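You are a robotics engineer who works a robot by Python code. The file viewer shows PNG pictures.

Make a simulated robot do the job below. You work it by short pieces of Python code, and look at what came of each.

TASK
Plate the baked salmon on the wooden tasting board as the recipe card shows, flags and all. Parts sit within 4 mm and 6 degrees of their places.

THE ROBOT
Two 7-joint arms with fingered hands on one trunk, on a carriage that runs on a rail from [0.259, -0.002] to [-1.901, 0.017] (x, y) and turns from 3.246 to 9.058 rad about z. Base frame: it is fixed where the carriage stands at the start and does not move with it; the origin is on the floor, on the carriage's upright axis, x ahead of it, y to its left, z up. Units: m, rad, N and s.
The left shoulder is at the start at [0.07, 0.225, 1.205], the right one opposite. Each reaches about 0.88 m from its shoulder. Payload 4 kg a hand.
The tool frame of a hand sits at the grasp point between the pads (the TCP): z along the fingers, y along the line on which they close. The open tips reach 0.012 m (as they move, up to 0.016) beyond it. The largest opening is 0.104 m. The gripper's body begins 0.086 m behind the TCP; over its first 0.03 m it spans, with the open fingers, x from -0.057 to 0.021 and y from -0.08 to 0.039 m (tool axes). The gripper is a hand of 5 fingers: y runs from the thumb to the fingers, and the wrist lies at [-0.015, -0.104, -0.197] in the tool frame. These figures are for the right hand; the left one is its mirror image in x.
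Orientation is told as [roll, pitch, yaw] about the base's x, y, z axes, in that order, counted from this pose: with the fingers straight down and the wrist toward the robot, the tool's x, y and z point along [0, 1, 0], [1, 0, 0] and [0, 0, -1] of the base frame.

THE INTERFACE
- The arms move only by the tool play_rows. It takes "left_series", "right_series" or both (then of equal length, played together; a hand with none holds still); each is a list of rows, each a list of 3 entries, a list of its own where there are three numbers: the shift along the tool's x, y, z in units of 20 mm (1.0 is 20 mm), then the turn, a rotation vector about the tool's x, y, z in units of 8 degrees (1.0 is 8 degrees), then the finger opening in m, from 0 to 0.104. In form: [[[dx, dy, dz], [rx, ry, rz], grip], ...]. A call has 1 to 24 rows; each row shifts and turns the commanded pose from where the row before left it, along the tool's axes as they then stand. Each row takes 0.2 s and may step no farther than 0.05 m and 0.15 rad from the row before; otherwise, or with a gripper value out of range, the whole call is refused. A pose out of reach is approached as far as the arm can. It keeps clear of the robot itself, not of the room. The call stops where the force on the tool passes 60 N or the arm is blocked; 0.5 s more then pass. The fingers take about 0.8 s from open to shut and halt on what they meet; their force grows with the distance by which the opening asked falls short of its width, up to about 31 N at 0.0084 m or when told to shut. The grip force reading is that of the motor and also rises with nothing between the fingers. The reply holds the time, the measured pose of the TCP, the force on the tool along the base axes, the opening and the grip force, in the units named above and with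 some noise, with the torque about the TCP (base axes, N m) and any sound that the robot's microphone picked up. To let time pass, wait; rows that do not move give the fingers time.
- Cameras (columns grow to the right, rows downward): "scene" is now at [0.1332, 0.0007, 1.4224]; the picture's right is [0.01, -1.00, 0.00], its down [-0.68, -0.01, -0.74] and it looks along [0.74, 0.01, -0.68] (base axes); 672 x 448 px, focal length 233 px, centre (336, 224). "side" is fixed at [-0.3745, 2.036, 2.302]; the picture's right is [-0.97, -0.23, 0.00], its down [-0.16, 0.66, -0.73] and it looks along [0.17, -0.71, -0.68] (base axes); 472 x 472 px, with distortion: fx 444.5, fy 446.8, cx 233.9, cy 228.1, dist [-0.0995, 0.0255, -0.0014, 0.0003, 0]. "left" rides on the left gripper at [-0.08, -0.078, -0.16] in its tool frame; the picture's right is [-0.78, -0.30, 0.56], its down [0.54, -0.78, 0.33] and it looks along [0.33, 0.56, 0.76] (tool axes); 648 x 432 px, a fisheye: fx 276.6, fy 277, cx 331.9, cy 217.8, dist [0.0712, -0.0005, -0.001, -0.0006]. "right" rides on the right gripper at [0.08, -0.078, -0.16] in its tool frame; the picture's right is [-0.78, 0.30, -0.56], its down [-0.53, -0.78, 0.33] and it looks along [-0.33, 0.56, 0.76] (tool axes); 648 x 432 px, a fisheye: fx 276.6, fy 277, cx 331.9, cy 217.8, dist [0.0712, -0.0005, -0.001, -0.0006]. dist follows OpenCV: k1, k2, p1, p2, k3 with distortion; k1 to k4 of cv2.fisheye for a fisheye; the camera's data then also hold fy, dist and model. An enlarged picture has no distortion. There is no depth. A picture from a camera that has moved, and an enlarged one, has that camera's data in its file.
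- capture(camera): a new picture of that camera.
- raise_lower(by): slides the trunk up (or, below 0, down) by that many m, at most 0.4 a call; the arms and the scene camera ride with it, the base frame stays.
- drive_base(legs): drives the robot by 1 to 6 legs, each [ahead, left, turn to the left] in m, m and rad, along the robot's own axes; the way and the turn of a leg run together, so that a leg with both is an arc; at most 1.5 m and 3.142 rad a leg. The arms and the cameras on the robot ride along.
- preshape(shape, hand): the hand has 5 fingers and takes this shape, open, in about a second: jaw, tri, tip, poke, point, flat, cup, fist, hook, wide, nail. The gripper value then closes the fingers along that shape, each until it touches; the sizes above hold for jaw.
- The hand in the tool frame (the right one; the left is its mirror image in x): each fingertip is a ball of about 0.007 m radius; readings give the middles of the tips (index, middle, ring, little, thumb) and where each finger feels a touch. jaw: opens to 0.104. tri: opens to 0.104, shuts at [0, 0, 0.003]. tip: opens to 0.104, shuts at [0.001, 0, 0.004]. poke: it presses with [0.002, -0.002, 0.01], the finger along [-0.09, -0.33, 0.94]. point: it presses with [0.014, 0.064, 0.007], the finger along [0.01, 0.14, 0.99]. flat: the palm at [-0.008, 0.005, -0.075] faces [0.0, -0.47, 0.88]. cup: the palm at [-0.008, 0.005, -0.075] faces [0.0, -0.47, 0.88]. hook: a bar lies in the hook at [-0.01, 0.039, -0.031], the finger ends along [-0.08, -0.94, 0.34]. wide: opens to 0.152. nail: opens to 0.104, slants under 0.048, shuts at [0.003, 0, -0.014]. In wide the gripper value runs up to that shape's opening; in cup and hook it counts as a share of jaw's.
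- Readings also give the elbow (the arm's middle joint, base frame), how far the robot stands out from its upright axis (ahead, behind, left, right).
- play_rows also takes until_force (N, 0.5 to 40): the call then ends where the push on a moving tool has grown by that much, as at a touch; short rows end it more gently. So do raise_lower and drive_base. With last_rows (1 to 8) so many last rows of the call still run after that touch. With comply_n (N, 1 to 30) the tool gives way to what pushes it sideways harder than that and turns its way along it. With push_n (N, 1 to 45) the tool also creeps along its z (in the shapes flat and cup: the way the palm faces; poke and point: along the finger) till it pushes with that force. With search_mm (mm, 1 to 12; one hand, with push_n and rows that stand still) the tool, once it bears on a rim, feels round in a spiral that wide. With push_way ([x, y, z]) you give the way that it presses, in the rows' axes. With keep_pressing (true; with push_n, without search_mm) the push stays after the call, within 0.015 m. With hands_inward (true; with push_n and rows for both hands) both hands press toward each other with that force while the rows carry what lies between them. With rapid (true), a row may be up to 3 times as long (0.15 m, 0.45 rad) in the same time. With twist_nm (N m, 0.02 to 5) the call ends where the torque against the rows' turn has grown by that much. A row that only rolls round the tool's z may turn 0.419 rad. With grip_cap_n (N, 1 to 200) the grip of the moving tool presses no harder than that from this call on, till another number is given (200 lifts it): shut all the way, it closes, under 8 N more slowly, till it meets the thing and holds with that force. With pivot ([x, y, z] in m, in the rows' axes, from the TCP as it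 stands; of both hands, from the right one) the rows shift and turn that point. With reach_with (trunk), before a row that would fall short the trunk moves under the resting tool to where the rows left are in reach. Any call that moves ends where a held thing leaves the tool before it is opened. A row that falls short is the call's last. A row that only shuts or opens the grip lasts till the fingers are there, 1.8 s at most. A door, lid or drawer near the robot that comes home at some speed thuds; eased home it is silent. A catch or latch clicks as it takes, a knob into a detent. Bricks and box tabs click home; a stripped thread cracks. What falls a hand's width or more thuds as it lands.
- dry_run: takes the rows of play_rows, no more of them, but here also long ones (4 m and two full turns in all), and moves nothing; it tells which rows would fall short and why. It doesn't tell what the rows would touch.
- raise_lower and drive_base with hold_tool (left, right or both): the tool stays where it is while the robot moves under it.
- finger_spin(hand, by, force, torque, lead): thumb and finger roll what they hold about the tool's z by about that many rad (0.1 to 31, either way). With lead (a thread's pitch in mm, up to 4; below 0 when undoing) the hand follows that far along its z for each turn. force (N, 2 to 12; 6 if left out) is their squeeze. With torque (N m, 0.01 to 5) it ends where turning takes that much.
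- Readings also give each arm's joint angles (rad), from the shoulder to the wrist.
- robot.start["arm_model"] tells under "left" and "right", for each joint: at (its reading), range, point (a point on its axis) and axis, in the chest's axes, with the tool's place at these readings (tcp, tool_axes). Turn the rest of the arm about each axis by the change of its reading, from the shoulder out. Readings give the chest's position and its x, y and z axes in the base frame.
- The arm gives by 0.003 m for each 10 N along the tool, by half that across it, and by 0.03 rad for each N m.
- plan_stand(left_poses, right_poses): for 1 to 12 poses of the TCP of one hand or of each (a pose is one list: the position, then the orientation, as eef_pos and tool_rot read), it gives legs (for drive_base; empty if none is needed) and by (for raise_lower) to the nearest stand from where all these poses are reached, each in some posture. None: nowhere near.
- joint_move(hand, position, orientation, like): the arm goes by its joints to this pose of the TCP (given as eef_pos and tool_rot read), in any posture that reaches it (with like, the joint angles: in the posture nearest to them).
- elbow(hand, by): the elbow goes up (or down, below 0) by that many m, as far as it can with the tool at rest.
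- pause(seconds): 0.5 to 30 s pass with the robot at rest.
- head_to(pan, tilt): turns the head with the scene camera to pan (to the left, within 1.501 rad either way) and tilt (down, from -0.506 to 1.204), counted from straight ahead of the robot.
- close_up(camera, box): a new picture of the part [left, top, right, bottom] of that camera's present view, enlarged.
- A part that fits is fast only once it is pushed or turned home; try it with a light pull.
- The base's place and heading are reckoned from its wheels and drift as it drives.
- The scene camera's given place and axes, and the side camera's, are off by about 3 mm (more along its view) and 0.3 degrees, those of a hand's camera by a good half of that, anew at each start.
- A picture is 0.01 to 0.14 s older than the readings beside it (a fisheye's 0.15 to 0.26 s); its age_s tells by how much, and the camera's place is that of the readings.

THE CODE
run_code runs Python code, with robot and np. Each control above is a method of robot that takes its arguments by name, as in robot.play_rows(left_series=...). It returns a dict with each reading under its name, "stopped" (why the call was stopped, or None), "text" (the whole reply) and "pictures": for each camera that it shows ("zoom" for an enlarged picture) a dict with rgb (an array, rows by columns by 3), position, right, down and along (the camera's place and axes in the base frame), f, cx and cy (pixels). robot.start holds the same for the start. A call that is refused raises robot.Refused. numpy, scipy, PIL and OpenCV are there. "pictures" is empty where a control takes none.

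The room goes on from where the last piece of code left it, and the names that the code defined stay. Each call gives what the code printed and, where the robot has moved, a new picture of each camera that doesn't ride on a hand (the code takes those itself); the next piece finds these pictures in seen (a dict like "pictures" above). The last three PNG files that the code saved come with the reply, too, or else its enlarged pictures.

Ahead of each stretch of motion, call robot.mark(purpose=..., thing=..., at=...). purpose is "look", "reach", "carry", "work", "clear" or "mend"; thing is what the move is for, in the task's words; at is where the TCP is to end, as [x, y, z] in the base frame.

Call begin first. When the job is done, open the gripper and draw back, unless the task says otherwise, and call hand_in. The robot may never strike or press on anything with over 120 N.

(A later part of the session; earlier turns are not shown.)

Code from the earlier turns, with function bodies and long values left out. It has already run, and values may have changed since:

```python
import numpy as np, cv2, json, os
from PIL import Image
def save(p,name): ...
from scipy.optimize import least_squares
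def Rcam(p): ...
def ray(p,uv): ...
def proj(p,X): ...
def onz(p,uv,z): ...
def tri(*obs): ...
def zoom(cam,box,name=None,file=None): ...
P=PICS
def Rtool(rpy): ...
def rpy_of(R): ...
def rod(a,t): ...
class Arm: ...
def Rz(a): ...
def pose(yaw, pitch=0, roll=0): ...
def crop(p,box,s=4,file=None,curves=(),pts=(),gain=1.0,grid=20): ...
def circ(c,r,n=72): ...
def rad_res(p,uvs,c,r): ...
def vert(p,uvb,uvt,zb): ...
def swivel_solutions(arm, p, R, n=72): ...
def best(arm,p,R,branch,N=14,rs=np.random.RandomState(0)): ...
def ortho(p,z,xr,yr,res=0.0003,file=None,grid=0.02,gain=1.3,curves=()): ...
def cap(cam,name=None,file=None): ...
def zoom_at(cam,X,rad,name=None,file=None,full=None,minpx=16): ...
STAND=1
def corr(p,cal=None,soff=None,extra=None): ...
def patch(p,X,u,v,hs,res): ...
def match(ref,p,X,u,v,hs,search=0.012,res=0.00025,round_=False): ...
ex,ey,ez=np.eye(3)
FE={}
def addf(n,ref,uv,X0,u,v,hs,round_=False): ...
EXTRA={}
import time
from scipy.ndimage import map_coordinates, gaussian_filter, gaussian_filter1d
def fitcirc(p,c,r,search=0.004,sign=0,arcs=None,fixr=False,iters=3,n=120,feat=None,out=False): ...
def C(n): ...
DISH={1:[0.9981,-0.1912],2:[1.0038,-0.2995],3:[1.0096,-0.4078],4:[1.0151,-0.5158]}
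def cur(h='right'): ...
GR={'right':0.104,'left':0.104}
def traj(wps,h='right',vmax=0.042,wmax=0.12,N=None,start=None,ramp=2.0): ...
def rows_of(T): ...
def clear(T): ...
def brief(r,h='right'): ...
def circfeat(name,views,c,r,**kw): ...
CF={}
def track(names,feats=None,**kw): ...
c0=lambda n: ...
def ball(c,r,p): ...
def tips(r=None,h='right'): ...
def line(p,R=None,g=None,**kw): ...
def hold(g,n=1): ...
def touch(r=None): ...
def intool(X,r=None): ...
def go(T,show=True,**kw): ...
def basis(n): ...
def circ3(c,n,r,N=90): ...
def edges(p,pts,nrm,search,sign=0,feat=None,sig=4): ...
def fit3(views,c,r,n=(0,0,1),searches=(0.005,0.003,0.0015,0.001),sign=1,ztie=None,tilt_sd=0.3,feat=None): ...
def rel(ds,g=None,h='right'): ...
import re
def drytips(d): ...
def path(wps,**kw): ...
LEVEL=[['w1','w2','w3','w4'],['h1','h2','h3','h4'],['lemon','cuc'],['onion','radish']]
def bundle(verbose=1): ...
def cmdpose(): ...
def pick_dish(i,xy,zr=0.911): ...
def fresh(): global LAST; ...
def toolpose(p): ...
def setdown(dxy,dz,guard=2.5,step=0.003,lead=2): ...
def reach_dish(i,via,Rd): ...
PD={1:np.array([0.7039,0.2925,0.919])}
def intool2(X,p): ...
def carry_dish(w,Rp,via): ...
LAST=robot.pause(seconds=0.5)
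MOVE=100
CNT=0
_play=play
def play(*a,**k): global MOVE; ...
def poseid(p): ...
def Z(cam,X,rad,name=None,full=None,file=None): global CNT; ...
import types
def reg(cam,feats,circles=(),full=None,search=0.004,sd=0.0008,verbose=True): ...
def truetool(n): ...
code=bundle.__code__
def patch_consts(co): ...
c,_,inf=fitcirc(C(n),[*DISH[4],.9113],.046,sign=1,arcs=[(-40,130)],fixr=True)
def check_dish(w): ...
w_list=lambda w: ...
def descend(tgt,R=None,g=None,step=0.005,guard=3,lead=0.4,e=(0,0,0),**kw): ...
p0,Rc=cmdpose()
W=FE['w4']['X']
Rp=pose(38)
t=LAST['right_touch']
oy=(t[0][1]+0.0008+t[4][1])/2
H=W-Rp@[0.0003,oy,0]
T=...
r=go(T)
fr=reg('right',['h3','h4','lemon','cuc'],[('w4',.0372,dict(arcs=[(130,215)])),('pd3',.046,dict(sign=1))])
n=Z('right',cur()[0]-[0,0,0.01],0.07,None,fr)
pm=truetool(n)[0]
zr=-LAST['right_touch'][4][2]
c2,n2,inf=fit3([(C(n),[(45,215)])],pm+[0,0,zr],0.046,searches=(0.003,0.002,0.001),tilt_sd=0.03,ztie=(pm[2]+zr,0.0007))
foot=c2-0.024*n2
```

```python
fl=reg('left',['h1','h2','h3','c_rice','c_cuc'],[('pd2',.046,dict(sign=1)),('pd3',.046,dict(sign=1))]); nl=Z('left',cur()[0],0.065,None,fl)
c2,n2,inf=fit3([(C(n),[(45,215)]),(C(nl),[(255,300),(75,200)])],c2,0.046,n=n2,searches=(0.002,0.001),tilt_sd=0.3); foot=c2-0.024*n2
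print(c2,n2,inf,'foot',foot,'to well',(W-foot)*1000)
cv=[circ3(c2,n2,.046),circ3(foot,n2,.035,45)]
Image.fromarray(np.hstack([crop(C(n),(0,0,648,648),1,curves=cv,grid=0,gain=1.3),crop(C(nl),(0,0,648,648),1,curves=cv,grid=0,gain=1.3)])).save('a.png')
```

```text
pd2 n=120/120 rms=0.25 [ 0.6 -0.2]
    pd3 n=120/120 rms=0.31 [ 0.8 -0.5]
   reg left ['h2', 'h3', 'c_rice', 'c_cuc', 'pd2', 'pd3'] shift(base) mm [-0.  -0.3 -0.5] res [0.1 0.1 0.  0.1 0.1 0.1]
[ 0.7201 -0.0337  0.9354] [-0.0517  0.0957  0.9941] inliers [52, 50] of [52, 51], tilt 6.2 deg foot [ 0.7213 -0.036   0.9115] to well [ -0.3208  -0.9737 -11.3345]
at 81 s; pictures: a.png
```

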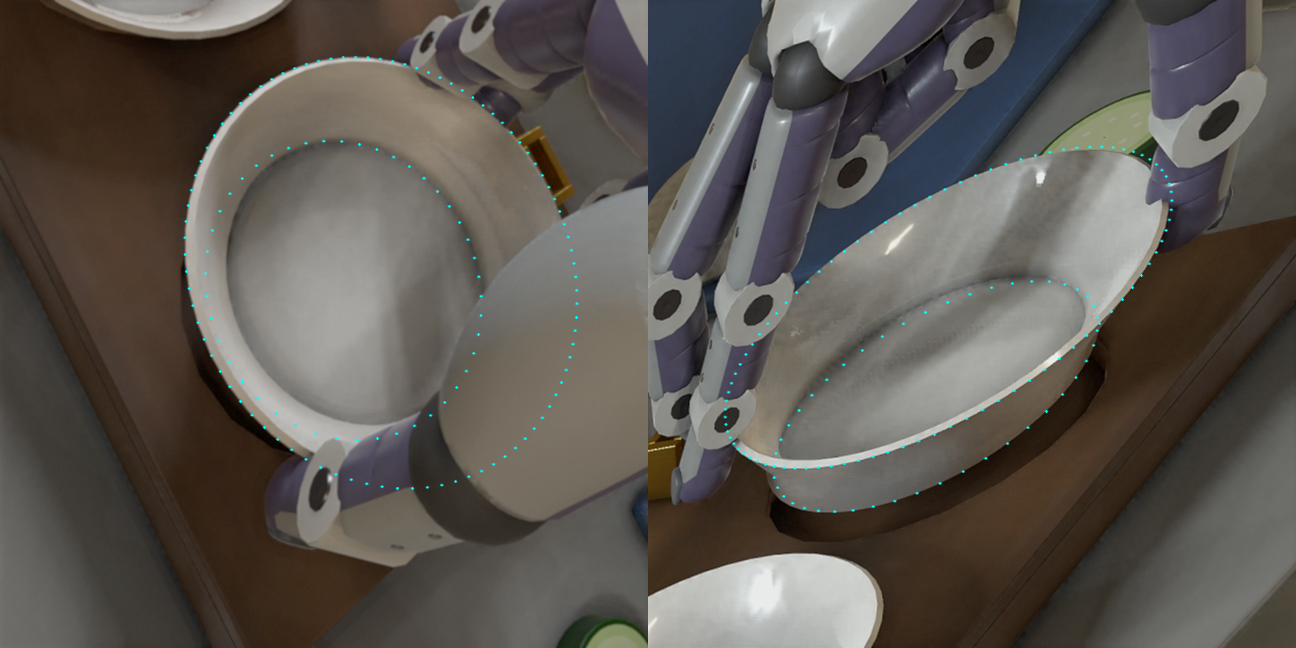

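```python
def align(n): 
    a=np.cross(n,ez); s=np.linalg.norm(a); return rod(a/s,np.arcsin(s)) if s>1e-6 else np.eye(3)
Q=align(n2); pc,Rc=cmdpose(); pm=truetool(n)[0]
newfoot=np.r_[W[:2],0.9035]; pm2=newfoot+Q@(pm-foot); t1=pc+(pm2-pm); print(t1-pc)
T=traj([(t1,Q@Rc,None),(t1-[0,0,0.012],Q@Rc,None)],start=(pc,Rc),vmax=0.003,wmax=0.035,ramp=0.5); print(len(T[0]))
r=play(rows_of(T),until_force=2.5); touch(); time.sleep(0.5)
fl=reg('left',['h1','h2','h3','c_rice','c_cuc'],verbose=False); nl=Z('left',cur()[0],0.065,None,fl,'a.png')
fr=reg('right',['h3','h4','lemon','cuc'],[('pd3',.046,dict(sign=1))]); n=Z('right',cur()[0]-[0,0,0.01],0.07,None,fr)
c2,n2,inf=fit3([(C(n),[(45,215)]),(C(nl),[(255,300),(75,200)])],[*W[:2],0.919],0.046,searches=(0.003,0.002,0.001),tilt_sd=0.3); print(c2,inf,(c2-W)*1000)
```

```text
[ 0.0007 -0.0029 -0.0081]
9
t=82.7 stopped: stopped in row 7 (right hand): the force on the tool changed by as much as was asked; the commanded pose now lies on the row's line, as far along as the tool got | pos [0.7204, -0.0408, 0.919] rpy [ 6.2 -1.1 38. ] F [0.1, 0.2, -0.9] w 0.0873 gf 9.6 
   q [0.887, 1.161, -1.131, 2.244, -2.285, 1.014, -2.313] el [0.5675, -0.4437, 1.1151] chest z 1.2069
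    right_touch: [[0.0079, 0.0463, -0.0012], [-0.0073, 0.0435, 0.002], -, -, [0.0011, -0.0429, -0.0058]] / right joints allow a turn about the tool's z of: [5.585, -0.349] / stopped in row 7 (right hand): the force on the tool changed by as much as was asked; the commanded pose now lies on the row's line, as far along as the tool got
   tips [0.0085, 0.0528, 0.0048] [-0.0091, 0.0468, 0.0047] [0.0005, -0.0479, 0.0025] {'right_touch': [[0.0079, 0.0463, -0.0012], [-0.0073, 0.0435, 0.002], None, None, [0.0011, -0.0429, -0.0058]]}
    pd3 n=98/120 rms=0.16 [ 0.7 -1.1]
   reg right ['h3', 'h4', 'cuc', 'pd3'] shift(base) mm [-0.8  0.8 -0.1] res [0.1 0.2 0.1 0.3]
[ 0.7214 -0.0386  0.9222] inliers [53, 57] of [53, 58], tilt 6.1 deg [ 0.4218 -1.652  22.0828]
at 83 s; pictures: scene, side, a.png
```

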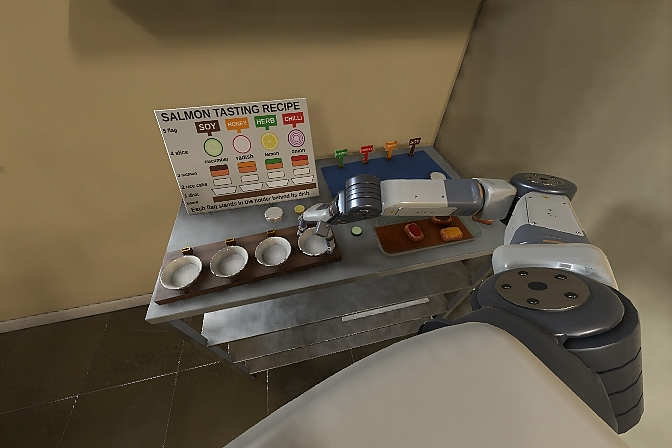

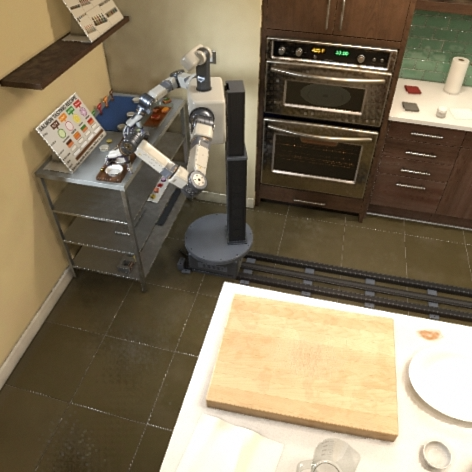

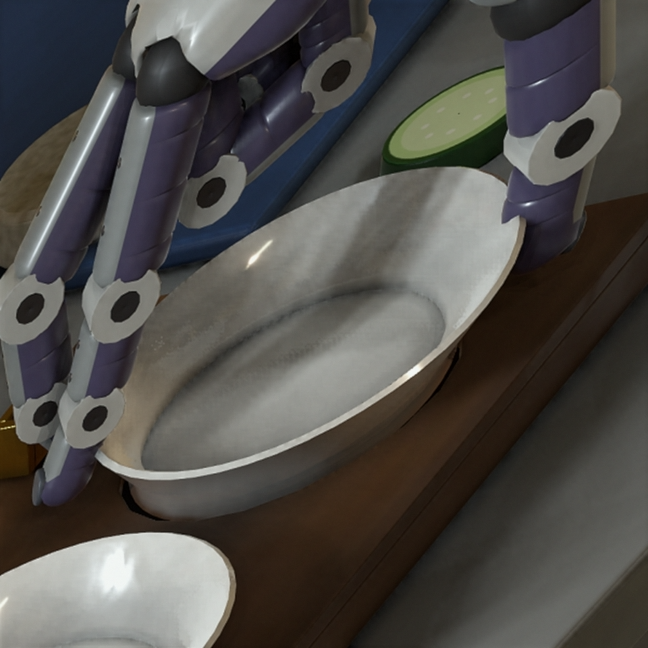

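```python
foot=c2-0.024*n2; print(n2,foot,(foot-W)*1000)
F_=circ3(foot,n2,.035,24)
for p_ in F_: print(int(np.degrees(np.arctan2(*(p_-foot)[1::-1]))),'r=%.1f z=%.1f'%(np.linalg.norm((p_-W)[:2])*1000,(p_[2]-W[2])*1000),end=' | ')
cv=[circ3(c2,n2,.046),circ3(foot,n2,.035,45),circ(W,.0372,180)]
fs=reg('scene',['h1','h2','h3','lemon','cuc','c_rice','c_cuc'],verbose=False); ns=Z('scene',W,0.06,None,fs)
Image.fromarray(np.hstack([crop(C(nl),(0,100,648,548),1,curves=cv,grid=0,gain=1.5),crop(C(ns),(0,0,672,448),1,curves=cv,grid=0,gain=1.5)])).save('a.png')
```

```text
[-0.0518  0.0935  0.9943] [ 0.7227 -0.0409  0.8984] [ 1.6649 -3.8957 -1.7797]
0 r=36.8 z=0.0 | 15 r=35.8 z=-0.9 | 30 r=34.7 z=-1.9 | 45 r=33.6 z=-2.8 | 59 r=32.6 z=-3.7 | 74 r=31.7 z=-4.5 | 90 r=31.0 z=-5.1 | 105 r=30.6 z=-5.4 | 120 r=30.6 z=-5.5 | 135 r=30.9 z=-5.4 | 150 r=31.6 z=-5.0 | 165 r=32.5 z=-4.4 | -179 r=33.5 z=-3.6 | -164 r=34.7 z=-2.7 | -149 r=35.8 z=-1.7 | -134 r=36.8 z=-0.7 | -120 r=37.6 z=0.2 | -105 r=38.3 z=0.9 | -90 r=38.8 z=1.5 | -74 r=39.0 z=1.9 | -59 r=39.0 z=2.0 | -44 r=38.8 z=1.8 | -29 r=38.3 z=1.4 | -14 r=37.7 z=0.8 |
at 83 s; pictures: a.png
```

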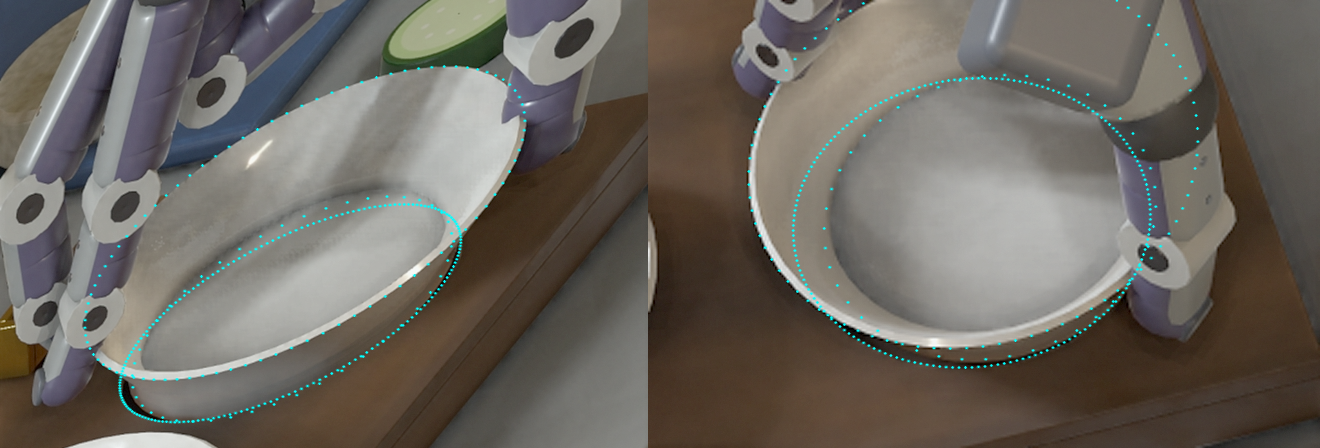

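```python
robot.mark(purpose='carry',thing='dish',at=[W[0],W[1],0.916])
r=play(rel([[-0.0005,0.0014,0.001],[-0.0006,0.0015,0]]+[[0,0,-0.0018]]*4),until_force=3); touch(); time.sleep(0.5)
fl=reg('left',['h1','h2','h3','c_rice','c_cuc'],verbose=False); nl=Z('left',cur()[0],0.065,None,fl,'a.png')
fr=reg('right',['h3','h4','lemon','cuc'],[('pd3',.046,dict(sign=1))]); n=Z('right',cur()[0]-[0,0,0.01],0.07,None,fr)
c2,n2,inf=fit3([(C(n),[(45,215)]),(C(nl),[(255,300),(75,200)])],[*W[:2],0.919],0.046,searches=(0.003,0.002,0.001),tilt_sd=0.3); print(c2,inf,(c2-W)*1000,(c2-0.024*n2-W)*1000)
# rice cakes from the head camera's earlier pictures
RICE={}
for k,nm,uv,z in [(0,'S1lem',None,0.896),(1,'S1b3',(402,62),0.904),(2,'S1m2',(122,363),0.904),(3,'S1m2',(501,233),0.904)]:
    c0=onz(C(nm),uv,z) if uv else np.array([0.874,0.066,z]); c,rr,inf=fitcirc(C(nm),c0,0.0268,0.003,sign=1,arcs=[(-75,75)] if k<2 else [(-100,50)]); RICE[k]=c; print(k,c,rr,inf)
```

```text
t=84.6 stopped: stopped in row 6 (right hand): the force on the tool changed by as much as was asked; the commanded pose now lies on the row's line, as far along as the tool got | pos [0.7194, -0.0376, 0.9164] rpy [ 6.2 -1.2 38. ] F [0.4, -0.5, 0.1] w 0.0877 gf 10.1 
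   q [0.88, 1.15, -1.134, 2.241, -2.3, 1.014, -2.304] el [0.5675, -0.44, 1.1137] chest z 1.207
    right_touch: [[0.008, 0.0457, -0.0021], [-0.0057, 0.0434, 0.0017], -, -, [0.0001, -0.0427, -0.0061]] / right joints allow a turn about the tool's z of: [5.585, -0.349] / stopped in row 6 (right hand): the force on the tool changed by as much as was asked; the commanded pose now lies on the row's line, as far along as the tool got
   tips [0.0076, 0.0528, 0.0044] [-0.0087, 0.0476, 0.0042] [-0.0008, -0.0483, 0.0034] {'right_touch': [[0.008, 0.0457, -0.0021], [-0.0057, 0.0434, 0.0017], None, None, [0.0001, -0.0427, -0.0061]]}
    pd3 n=99/120 rms=0.33 [-0.4  0.7]
   reg right ['h3', 'h4', 'cuc', 'pd3'] shift(base) mm [ 0.2 -0.6 -0.4] res [0.  0.3 0.1 0.4]
[ 0.7209 -0.0357  0.9195] inliers [54, 57] of [54, 58], tilt 1.3 deg [-0.1023  1.3257 19.3426] [-0.0449  0.7996 -4.6516]
0 [0.8778 0.0669 0.896 ] 0.027063214564154035 n=50/51 rms=0.15
1 [ 0.8666 -0.1658  0.904 ] 0.02775502724991836 n=49/51 rms=0.15
2 [ 0.8759 -0.3234  0.904 ] 0.026783111934190255 n=44/50 rms=0.16
3 [ 0.9203 -0.5214  0.904 ] 0.025987727815601543 n=47/50 rms=0.14
at 85 s; pictures: scene, side, a.png
```

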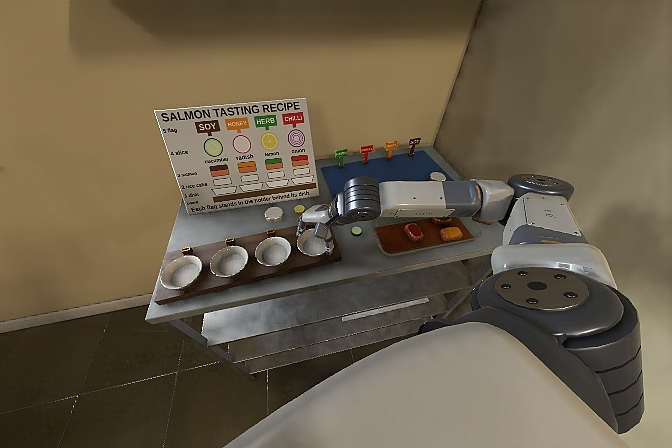

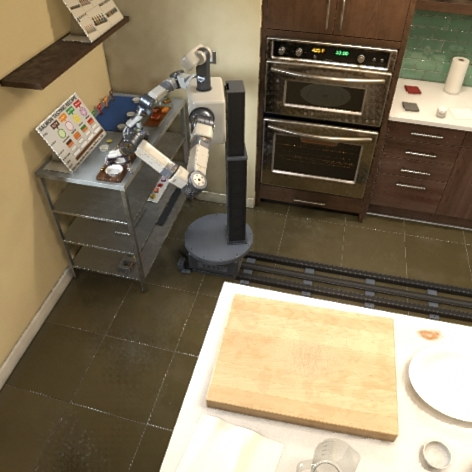

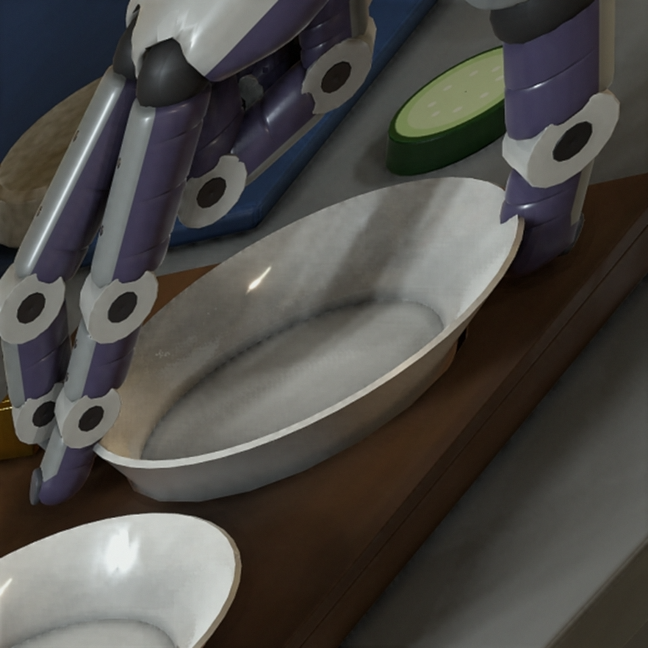

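```python
def release(g,thing,up=0.0005,n=2):
    robot.mark(purpose='clear',thing=thing,at=list(cur()[0]))
    r=play(rel([[0,0,up/n]]*n,g)); touch(); return r
def reach(thing,xy,zh,Rd,g,via,zg,lift=0.03,back=(-0.004,0.002),over=0.03,g0=None):
    p0,Rc=cmdpose()
    T=path([(p0+[0,0,lift],Rc,g0 or GR['right'])]+[(v,None,None) for v in via]+[([xy[0]+back[0],xy[1]+back[1],zh+over],Rd,g),([xy[0],xy[1],zh],Rd,g)])
    robot.mark(purpose='reach',thing=thing,at=[float(xy[0]),float(xy[1]),zg])
    r=go(T); time.sleep(0.8); return r
release(0.102,'dish')
reach('rice cake',[0.8765,0.067],0.918,pose(35),0.075,[[0.79,0.01,0.968]],0.895,back=(-0.008,-0.004),g0=0.102)
w_list=lambda w:[w]
check_dish(4)
fr=reg('right',['c_cuc','c_rice','c_rad','h2','h1','lemon'],[('pd2',.046,dict(sign=1)),('pd1',.046,dict(sign=1))]); save(fr,'b.png')
n=Z('right',[0.8765,0.067,0.892],0.04,None,fr,'a.png'); print('tool',truetool(n)[0],'cmd',cmdpose()[0])
```

```text
t=86.1 stopped: None | pos [0.7182, -0.0373, 0.9155] rpy [ 6.2 -1.1 38. ] F [-0.4, 0.0, -0.1] w 0.1011 gf 0.0 
   q [0.88, 1.148, -1.134, 2.244, -2.302, 1.018, -2.302] el [0.5681, -0.4407, 1.1125] chest z 1.207
    right joints allow a turn about the tool's z of: [5.585, -0.349]
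   tips [0.009, 0.0584, 0.0033] [-0.0081, 0.0569, 0.0033] [-0.0002, -0.059, 0.0021] {}
rows 8 {'card': 0.025, 'wall': 0.458, 'back': 0.218} every row is in reach
t=88.2 stopped: None | pos [0.8759, 0.0666, 0.9185] rpy [ 0.1  0.1 35.1] F [-0.5, 0.0, 0.5] w 0.0742 gf 0.2 
   q [1.121, 0.646, -1.183, 1.585, -2.285, 1.131, -2.522] el [0.6582, -0.2902, 1.0919] chest z 1.207
    right joints allow a turn about the tool's z of: [2.443, -0.349]
pd4 S110_96 [ 0.7196 -0.0364  0.9195] 0.046 n=120/120 rms=0.08
pd4 L110_97 [ 0.7197 -0.0355  0.9195] 0.0462 n=107/120 rms=0.17
dish in well 4 [ 0.7202 -0.0364  0.9188] off mm [-0.8  0.5 18.7] [0.1 0.1]
   reg right ['c_cuc', 'c_rad', 'h2', 'h1'] shift(base) mm [-0.   0.1 -0.6] res [0.2 0.1 0.2 0.1]
tool [0.8767 0.0668 0.919 ] cmd [0.8768 0.0671 0.918 ]
at 88 s; pictures: scene, side, c.png, b.png, a.png
```

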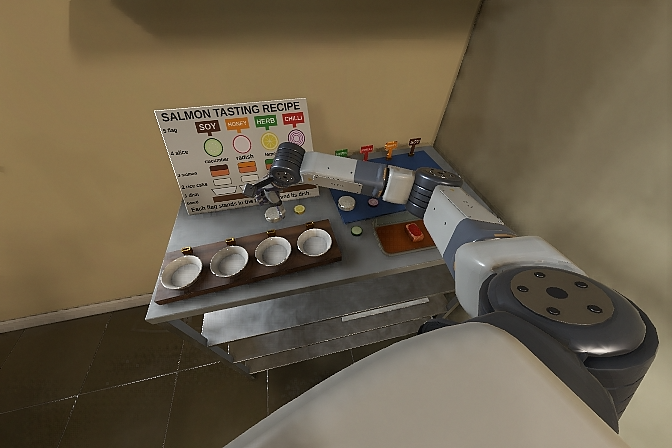

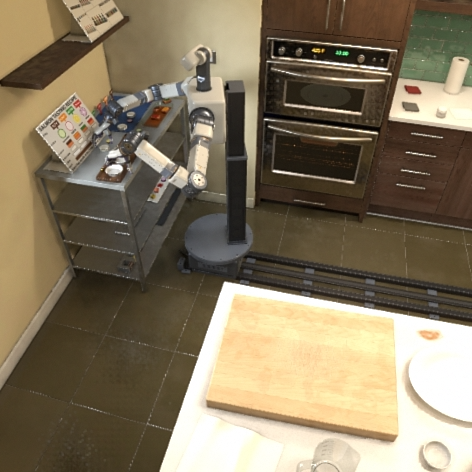

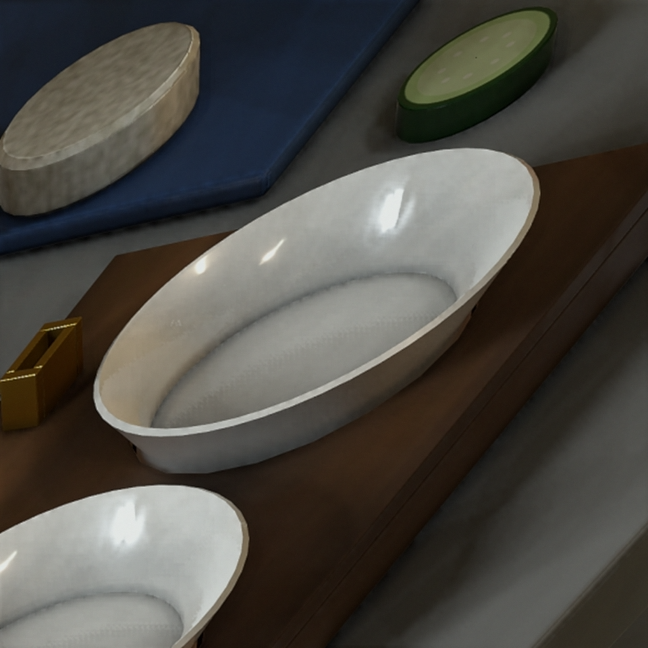

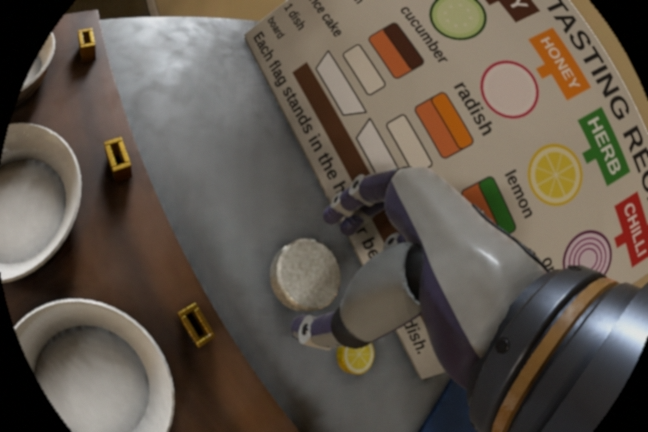

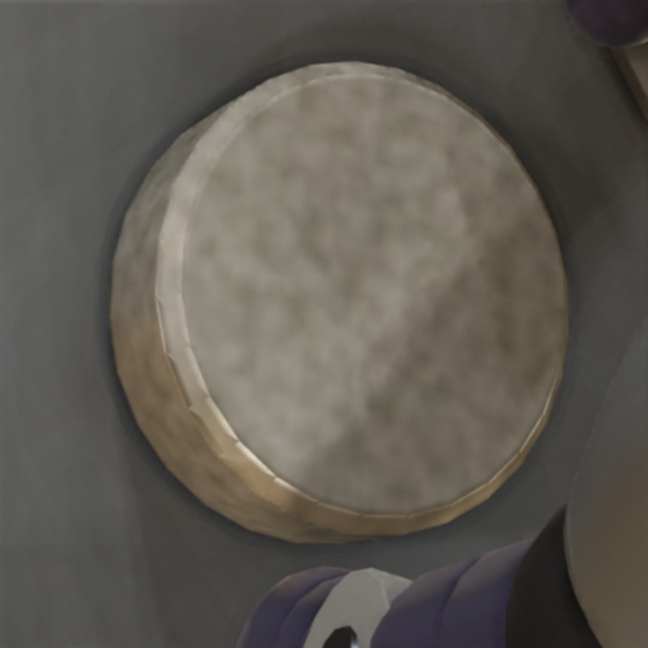

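```python
from scipy.spatial import ConvexHull
def silfit(views,vf,x0,sd,searches=(0.003,0.0015,0.0008),file=None,feat=None,sign=0,masks=None,N=120,show=True):
    x0=np.array(x0,float); x=x0.copy(); sd=np.array(sd,float)
    ims=[]
    for p in views:
        im=np.asarray(p['rgb']).astype(np.float32); im=np.log(im+15) if feat is None else feat(im)
        ims.append(gaussian_filter(im if im.ndim==3 else im[...,None],(1.0,1.0,0)))
    for sr in searches:
        data=[]
        for vi,(p,im) in enumerate(zip(views,ims)):
            V=vf(x); uv=proj(p,V); c=V.mean(0); sc=np.linalg.norm(proj(p,c+0.001*np.array(p['down']))-proj(p,c))*1000; H,W=im.shape[:2]
            h=uv[ConvexHull(uv).vertices]; seg=np.roll(h,-1,0)-h; L=np.linalg.norm(seg,axis=1); cum=np.r_[0,np.cumsum(L)]; t=(np.arange(N)+.5)/N*cum[-1]; i=np.searchsorted(cum,t)-1
            q=h[i]+seg[i]*((t-cum[i])/L[i])[:,None]; nr=np.c_[seg[i,1],-seg[i,0]]/L[i,None]
            s=np.arange(-max(sr*sc,2.5),max(sr*sc,2.5),0.25); pts=q[:,None]+nr[:,None]*s[None,:,None]
            ok=((pts[...,0]>1)&(pts[...,0]<W-2)&(pts[...,1]>1)&(pts[...,1]<H-2)).all(1)
            Vv=np.stack([map_coordinates(im[...,k],[pts[...,1],pts[...,0]],order=1,mode='nearest') for k in range(im.shape[2])],-1)
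            G=-gaussian_filter1d(Vv,3,axis=1,order=1,mode='nearest'); G=np.linalg.norm(G,axis=2) if sign==0 else sign*G.mean(2)
            j=G.argmax(1); g=G.max(1); ok&=(j>0)&(j<len(s)-1)&(g>0.12*np.percentile(g,75)); E=q+nr*s[j][:,None]
            if masks and masks[vi] is not None: ok&=masks[vi](q)
            data.append((p,E[ok],nr[ok],sc))
        def f(x):
            V=vf(x); return np.concatenate([((proj(p,V)@nr.T).max(0)-(E*nr).sum(1))/sc/0.0003 for p,E,nr,sc in data]+[(x-x0)/sd])
        x=least_squares(f,x,loss='soft_l1',x_scale=np.minimum(sd,0.02)).x; x=least_squares(f,x,loss='cauchy',x_scale=np.minimum(sd,0.02)).x
    e=np.abs(f(x)); cnt=[len(d[1]) for d in data]; inf='inl %s/%s'%([int((a<1.3).sum()) for a in np.split(e,np.cumsum(cnt))[:-1]],cnt)
    if file:
        out=[]
        for p,E,nr,sc in data:
            uv=proj(p,vf(x)); c=(uv.min(0)+uv.max(0))/2; hs=(uv.max(0)-uv.min(0)).max()*0.68; s_=225/hs
            o=crop(p,(c[0]-hs,c[1]-hs,c[0]+hs,c[1]+hs),s_,grid=0,gain=1.4); T_=lambda a:((a-(c-hs)+.5)*s_-.5)
            cv2.polylines(o,[np.round(T_(uv[ConvexHull(uv).vertices])*8).astype(np.int32)],True,(0,255,255),1,cv2.LINE_AA,3)
            for a in T_(E): cv2.circle(o,(int(round(a[0])),int(round(a[1]))),1,(255,0,0),-1)
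            out.append(cv2.resize(o,(450,450)))
        Image.fromarray(np.hstack(out)).save(file)
    return x,inf
def lathe(prof,n=48):
    t=np.linspace(0,2*np.pi,n,endpoint=False); return np.vstack([np.c_[r*np.cos(t),r*np.sin(t),np.full(n,z)] for r,z in prof])
def cake(x): return lathe([(x[3]-x[5],-x[4]),(x[3],-x[4]+x[5]),(x[3],-x[5]),(x[3]-x[5],0)])+x[:3]
fs=reg('scene',['h1','h2','h3','h4','cuc','c_rice','c_cuc'],verbose=False); fl=reg('left',['h1','h2','h3','h4','c_rice','c_cuc'],verbose=False)
ns=Z('scene',[0.8765,0.067,0.89],0.045,None,fs); nl=Z('left',[0.8765,0.067,0.89],0.04,None,fl)
x,inf=silfit([C(n),C(ns),C(nl)],cake,[0.8765,0.067,0.896,0.028,0.016,0.0017],[.005,.005,.005,.002,.003,.001],file='a.png'); print(x,inf)
# dish profile: inner floor circle and its height
W=FE['pd2']['X']; a=Z('scene',W,0.07,None,fs); b=Z('left',W,0.06,None,fl)
for z in (0.897,0.899,0.901):
    print(z,[ (np.round(c[:2]-W[:2],4),round(r_,4)) for c,r_,i in (fitcirc(C(a),[*W[:2],z],0.032,0.003,arcs=[(-60,130)],feat=lambda im:np.log(im.mean(2)+15)),fitcirc(C(b),[*W[:2],z],0.032,0.003,arcs=[(220,20)],feat=lambda im:np.log(im.mean(2)+15)))])
```

```text
[0.8782 0.0669 0.8962 0.028  0.0165 0.0014] inl [109, 87, 115]/[120, 91, 119]
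0.897 [(array([0.0014, 0.0003]), np.float64(0.0335)), (array([ 0.0012, -0.0011]), np.float64(0.0335))]
0.899 [(array([ 0.0004, -0.0003]), np.float64(0.0333)), (array([-0.0008,  0.0011]), np.float64(0.0337))]
0.901 [(array([-0.0003, -0.0006]), np.float64(0.0331)), (array([-0.002 ,  0.0002]), np.float64(0.0316))]
at 88 s; pictures: a.png
```

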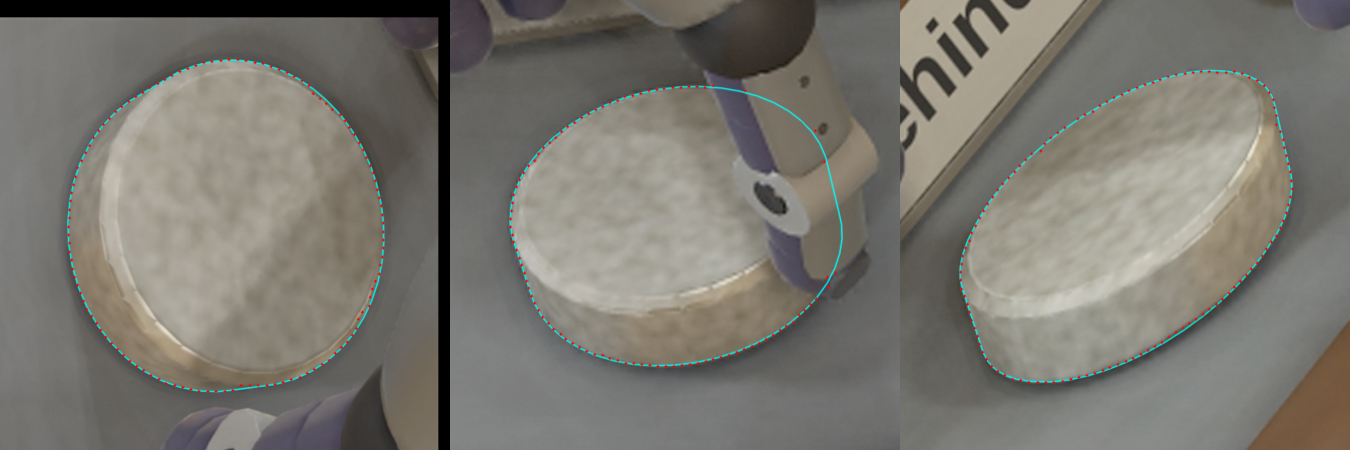

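```python
CK=[0.028,0.0165,0.0014]
def cake5(x): # top centre + tilt
    a,b,n_=basis([x[3],x[4],1]); return cake(np.r_[0,0,0,CK])@np.array([a,b,n_])+x[:3]
def grip(g,cap_):
    r=play(hold(g,1),grip_cap_n=cap_); touch()
    t=r.get('right_touch'); assert t and t[4] is not None and (t[0] is not None or t[1] is not None),'no grip'
def carry(thing,H,Rp,via,zg,lift=0.035,over=0.025,side=(0.002,-0.004)):
    p0,Rc=cmdpose()
    T=path([(p0+[0,0,lift],Rc,None)]+[(v,None,None) for v in via]+[([H[0]+side[0],H[1]+side[1],H[2]+over],Rp,None),(H,Rp,None)])
    robot.mark(purpose='carry',thing=thing,at=[float(H[0]),float(H[1]),zg])
    r=go(T); touch(); time.sleep(0.8); return r
def regboard(cam,w,verbose=False):
    if cam=='right':
        return reg('right',['h%d'%k for k in (w-1,w,w+1,w+2) if 1<=k<=4]+['c_cuc','c_rice'],[('pd%d'%k,.046,dict(sign=1)) for k in (w-1,w+1) if 1<=k<=4],verbose=verbose)
    return reg(cam,['h1','h2','h3','h4','c_rice','c_cuc'],verbose=verbose)
def look_cake(w,ztop_tool):
    fr=regboard('right',w,True); fl=regboard('left',w); c=cmdpose()[0]
    n=Z('right',c-[0,0,0.01],0.055,None,fr); nl=Z('left',c-[0,0,0.01],0.06,None,fl,'b.png'); pm=truetool(n)[0]; print('tool',pm,'cmd',c)
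    x,inf=silfit([C(n),C(nl)],cake5,np.r_[pm+[0,0,ztop_tool],0,0],[.004,.004,.001,.05,.05],file='a.png'); print('cake',x,inf,'rel tool',(x[:3]-pm)*1000,'to dish',(FE['pd%d'%w]['X']-x[:3])*1000,'to well',(FE['w%d'%w]['X']-x[:3])[:2]*1000)
    return x,pm
e=(truetool(n)[0]-cmdpose()[0])*0.5
r=descend([0.8782-0.0003,0.0669-0.0002,0.8959],e=e); assert not r['stopped']
grip(0.04,6)
D1=FE['pd1']['X']
carry('rice cake',[D1[0],D1[1]+0.0004,0.942],pose(38),[[0.79,0.19,0.965]],0.921,lift=0.04,over=0.018,side=(0.005,-0.008))
x,pm=look_cake(1,0.0003)
```

```text
t=89.8 stopped: None | pos [0.8786, 0.0667, 0.8966] rpy [ 0.1  0.1 35.1] F [0.6, -0.2, 0.3] w 0.0744 gf 0.1 
   q [1.091, 0.637, -1.197, 1.559, -2.311, 1.087, -2.52] el [0.6557, -0.293, 1.0798] chest z 1.207
    right joints allow a turn about the tool's z of: [2.443, -0.349]
   read-target mm [0.7 0.  0.7]
t=91.0 stopped: None | pos [0.8786, 0.0667, 0.8966] rpy [ 0.1 -0.1 35.1] F [-0.4, 0.8, 0.2] w 0.0475 gf 6.3 
   q [1.089, 0.637, -1.197, 1.559, -2.313, 1.086, -2.52] el [0.656, -0.2909, 1.0819] chest z 1.207
    right_mean force: [-0.38, -0.07, -0.04] / right_touch: [[0.0074, 0.0259, 0.0049], [-0.0085, 0.0256, 0.004], -, -, [0.0016, -0.0269, 0.0043]] / right joints allow a turn about the tool's z of: [2.443, -0.349]
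   tips [0.0094, 0.0318, 0.0039] [-0.0087, 0.0316, 0.004] [0.0, -0.0315, 0.0027] {'right_touch': [[0.0074, 0.0259, 0.0049], [-0.0085, 0.0256, 0.004], None, None, [0.0016, -0.0269, 0.0043]]}
rows 11 {'card': 0.026, 'wall': 0.584, 'back': 0.217} every row is in reach
t=93.6 stopped: None | pos [0.7044, 0.2953, 0.941] rpy [-0.2  0.1 38. ] F [-0.3, 0.4, -0.4] w 0.0482 gf 5.5 
   q [1.248, 0.075, -1.386, 1.538, -2.466, 1.398, -2.065] el [0.6648, -0.0967, 1.0984] chest z 1.2051
    right_touch: [[0.0086, 0.0263, 0.005], [-0.0081, 0.0262, 0.0043], -, -, [0.001, -0.0255, 0.0037]] / right joints allow a turn about the tool's z of: [1.396, -0.698]
   tips [0.0094, 0.0318, 0.0039] [-0.0087, 0.0316, 0.004] [0.0008, -0.0324, 0.003] {'right_touch': [[0.0086, 0.0263, 0.005], [-0.0081, 0.0262, 0.0043], None, None, [0.001, -0.0255, 0.0037]]}
    pd2 n=83/120 rms=0.25 [ 0.8 -0.4]
   reg right ['h3', 'c_cuc', 'c_rice', 'pd2'] shift(base) mm [-0.5  0.1 -0.3] res [0.  0.1 0.  0.1]
tool [0.7051 0.2954 0.9423] cmd [0.705  0.2939 0.942 ]
cake [0.7045 0.2967 0.9449 0.0748 0.0329] inl [75, 67]/[84, 111] rel tool [-0.5904  1.2718  2.6735] to dish [  0.4388  -3.9154 -26.1456] to well [ 0.6951 -3.1306]
at 94 s; pictures: scene, side, b.png, a.png
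```

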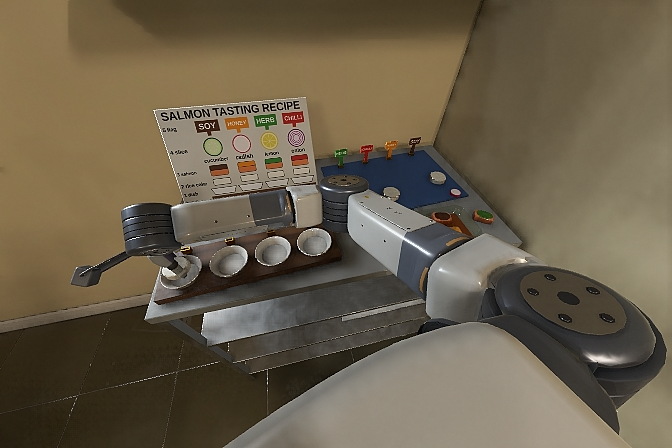

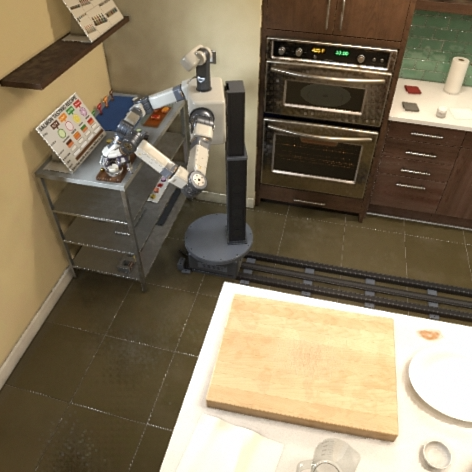

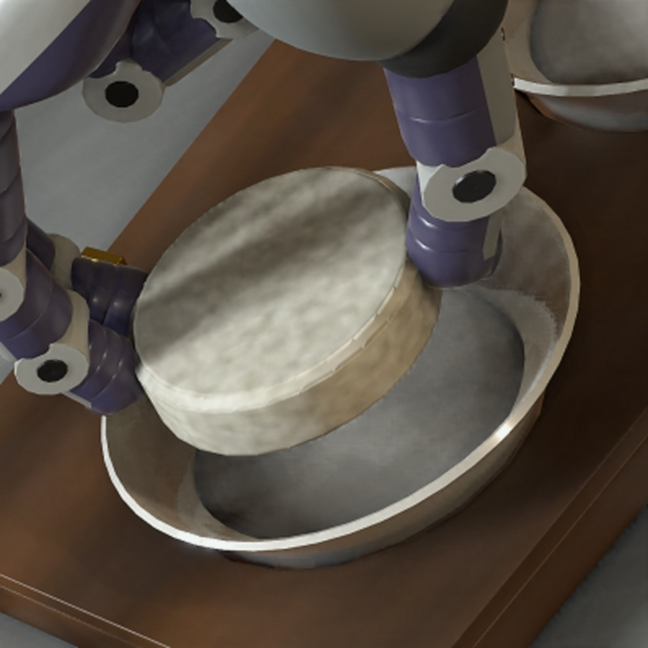

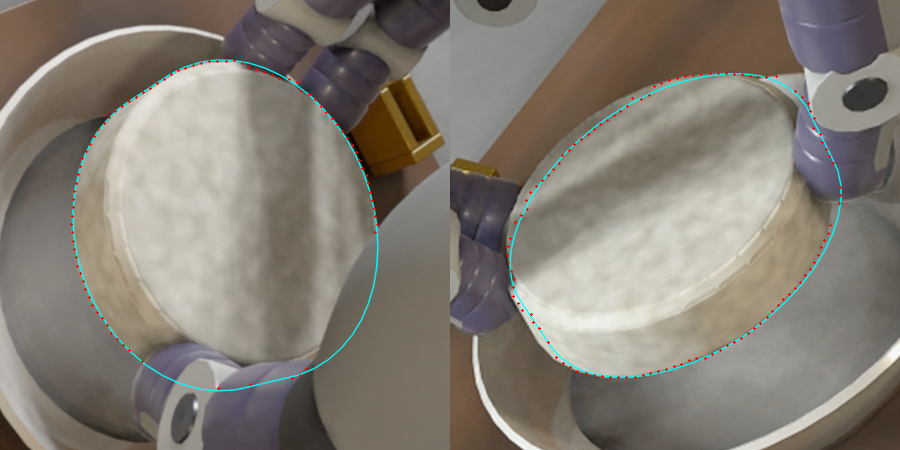

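```python
def notpurple(p,thr=1.04,dil=7):
    im=gaussian_filter(p['rgb'].astype(np.float32),(1.5,1.5,0)); m=(im[...,2]>thr*im[...,1]+3)&(im[...,0]>im[...,1]*0.97)
    m=cv2.dilate(m.astype(np.uint8),np.ones((2*dil+1,2*dil+1),np.uint8)); H,W=m.shape
    return lambda q: m[np.clip(q[:,1].astype(int),0,H-1),np.clip(q[:,0].astype(int),0,W-1)]==0
names=[k for k in P if k[0] in 'RL' and k[1:].startswith('%d_'%MOVE)]; n=[k for k in names if k[0]=='R'][-1]; nl=[k for k in names if k[0]=='L'][-1]
x,inf=silfit([C(n)],cake5,np.r_[pm+[0,0.0005,0.0003],0,0],[.002,.002,.001,.05,.05],searches=(0.002,0.001,0.0006),masks=[notpurple(C(n))]); print(x,inf,(x[:3]-pm)*1000)
x,inf=silfit([C(n),C(nl)],cake5,x,[.002,.002,.002,.1,.1],searches=(0.001,0.0006),file='a.png',masks=[notpurple(C(n)),notpurple(C(nl))]); print(x,inf,(x[:3]-pm)*1000)
```

```text
[0.7053 0.2966 0.9426 0.015  0.0143] inl [64]/[64] [0.1719 1.1713 0.3244]
[ 0.7048  0.2965  0.944   0.0466 -0.0045] inl [64, 74]/[64, 90] [-0.2902  1.0734  1.7752]
at 94 s; pictures: a.png
```

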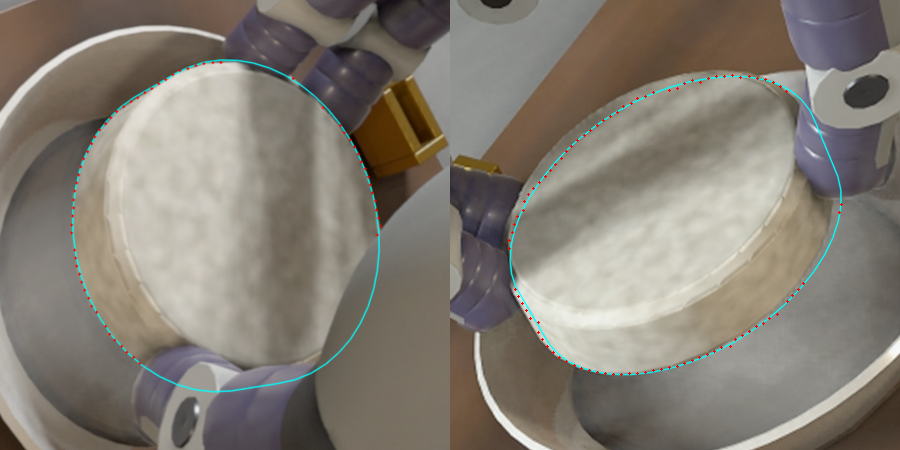

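```python
def multi(views,vf,inits,sd,file=None,**kw):
    res=[]
    for x0 in inits:
        x,inf=silfit(views,vf,x0,sd,**kw); res.append((sum(json.loads(inf[4:].split('/')[0])),x,inf))
    res.sort(key=lambda t:-t[0]); 
    for a in res[:3]: print('     ',a[1],a[2])
    kw['searches']=(0.0006,); return silfit(views,vf,res[0][1],sd,file=file,**kw)
mk=[notpurple(C(n)),notpurple(C(nl))]
x,inf=multi([C(n),C(nl)],cake5,[np.r_[pm+[0,0.001,dz],tx,0] for dz in (0.002,0.004) for tx in (-0.08,0,0.05)],[.003,.003,.003,.15,.15],'a.png',searches=(0.002,0.001,0.0006),masks=mk); print(x,inf,(x[:3]-pm)*1000)
```

```text
[ 0.7048  0.2976  0.9459 -0.0025  0.0207] inl [44, 89]/[68, 92]
      [ 0.7049  0.2975  0.9457 -0.0043  0.0193] inl [40, 89]/[67, 92]
      [ 0.705   0.2975  0.9456 -0.0032  0.0213] inl [39, 89]/[64, 92]
[ 0.705   0.2975  0.9457 -0.0051  0.0208] inl [42, 89]/[63, 92] [-0.1045  2.0479  3.3936]
at 94 s; pictures: a.png
```

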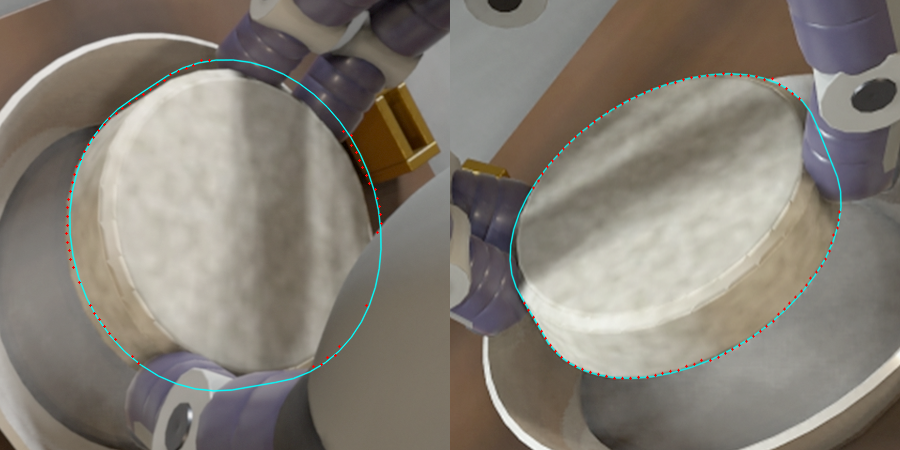

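```python
for k in names: print(k,P[k]['position'],P[k]['along'],[f for f in FE if k in FE[f]['obs']])
print(EXTRA[poseid(P[nl])]*1000,EXTRA[poseid(P[n])]*1000)
print(fitcirc(C(nl),D1,.046,0.005,sign=1,arcs=[(70,220)],fixr=True),fitcirc(C(n),D1,.046,0.005,sign=1,arcs=[(60,200)],fixr=True),D1)
```

```text
R113_122 [0.5947 0.3108 1.1024] [ 0.6436  0.0765 -0.7616] []
R113_123 [0.5947 0.3108 1.1024] [ 0.6436  0.0765 -0.7616] []
R113_124 [0.5947 0.3108 1.1024] [ 0.6436  0.0765 -0.7616] ['h3']
R113_125 [0.5947 0.3108 1.1024] [ 0.6436  0.0765 -0.7616] ['c_cuc']
R113_126 [0.5947 0.3108 1.1024] [ 0.6436  0.0765 -0.7616] ['c_rice']
R113_127 [0.5947 0.3108 1.1024] [ 0.6436  0.0765 -0.7616] ['pd2']
L113_128 [0.4071 0.4778 1.2736] [ 0.694   0.1037 -0.7125] []
L113_129 [0.4071 0.4778 1.2736] [ 0.694   0.1037 -0.7125] []
L113_130 [0.4071 0.4778 1.2736] [ 0.694   0.1037 -0.7125] []
L113_131 [0.4071 0.4778 1.2736] [ 0.694   0.1037 -0.7125] ['h4']
L113_132 [0.4071 0.4778 1.2736] [ 0.694   0.1037 -0.7125] ['c_rice']
L113_133 [0.4071 0.4778 1.2736] [ 0.694   0.1037 -0.7125] ['c_cuc']
R113_134 [0.5947 0.3108 1.1024] [ 0.6436  0.0765 -0.7616] []
L113_135 [0.4071 0.4778 1.2736] [ 0.694   0.1037 -0.7125] []
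[ 0.2497  0.5972 -0.0421  0.2829 -0.1833 -0.1886] [-0.5514  0.1624 -0.0876 -0.0149 -0.0324 -0.1676]
(array([0.7046, 0.2928, 0.9188]), 0.046, 'n=50/50 rms=0.08') (array([0.7047, 0.2929, 0.9188]), 0.046, 'n=46/46 rms=0.08') [0.7049 0.2928 0.9188]
at 94 s; pictures: none, as the robot has not moved
```

```python
r=play(rel([[0,-0.0015,-0.005],[0,-0.0015,-0.005],[0,0,-0.004],[0,0,-0.003]]+[[0,0,-0.002]]*6),until_force=2); touch(); time.sleep(0.5)
fr=regboard('right',1,True); fl=regboard('left',1); c=cmdpose()[0]
n=Z('right',c-[0,0,0.005],0.055,None,fr); nl=Z('left',c-[0,0,0.005],0.055,None,fl,'b.png'); pm=truetool(n)[0]; print('tool',pm,'cmd',c)
x,inf=silfit([C(n)],cake5,np.r_[pm+[0,0.001,0.001],0,0],[.002,.002,.001,.05,.05],searches=(0.002,0.001,0.0006),masks=[notpurple(C(n))],file='a.png'); print(x,inf,(x[:3]-pm)*1000)
print(fitcirc(C(nl),D1,.046,0.004,sign=1,arcs=[(70,220)],fixr=True))
```

```text
t=95.5 stopped: stopped in row 7 (right hand): the force on the tool changed by as much as was asked; the commanded pose now lies on the row's line, as far along as the tool got | pos [0.7052, 0.2898, 0.9232] rpy [-0.1  0.1 38. ] F [-0.5, 0.3, 0.3] w 0.0476 gf 6.1 
   q [1.223, 0.091, -1.41, 1.546, -2.491, 1.37, -2.051] el [0.6639, -0.1002, 1.0934] chest z 1.2053
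    right_touch: [[0.0086, 0.0256, 0.0053], [-0.0074, 0.0291, 0.0043], -, -, [0.001, -0.0263, 0.0047]] / right joints allow a turn about the tool's z of: [1.396, -0.698] / stopped in row 7 (right hand): the force on the tool changed by as much as was asked; the commanded pose now lies on the row's line, as far along as the tool got
   tips [0.0094, 0.0318, 0.0039] [-0.009, 0.0299, 0.004] [0.0008, -0.0324, 0.003] {'right_touch': [[0.0086, 0.0256, 0.0053], [-0.0074, 0.0291, 0.0043], None, None, [0.001, -0.0263, 0.0047]]}
    pd2 n=84/120 rms=0.45 [ 0.6 -0.9]
   reg right ['c_cuc', 'c_rice', 'pd2'] shift(base) mm [-0.   0.1 -0.6] res [0.1 0.1 0.2]
tool [0.7044 0.291  0.9246] cmd [0.705 0.291 0.924]
[0.7042 0.292  0.925  0.01   0.0153] inl [64]/[65] [-0.1898  1.0472  0.3899]
(array([0.7051, 0.2931, 0.9188]), 0.046, 'n=50/50 rms=0.06')
at 95 s; pictures: scene, side, b.png, a.png
```

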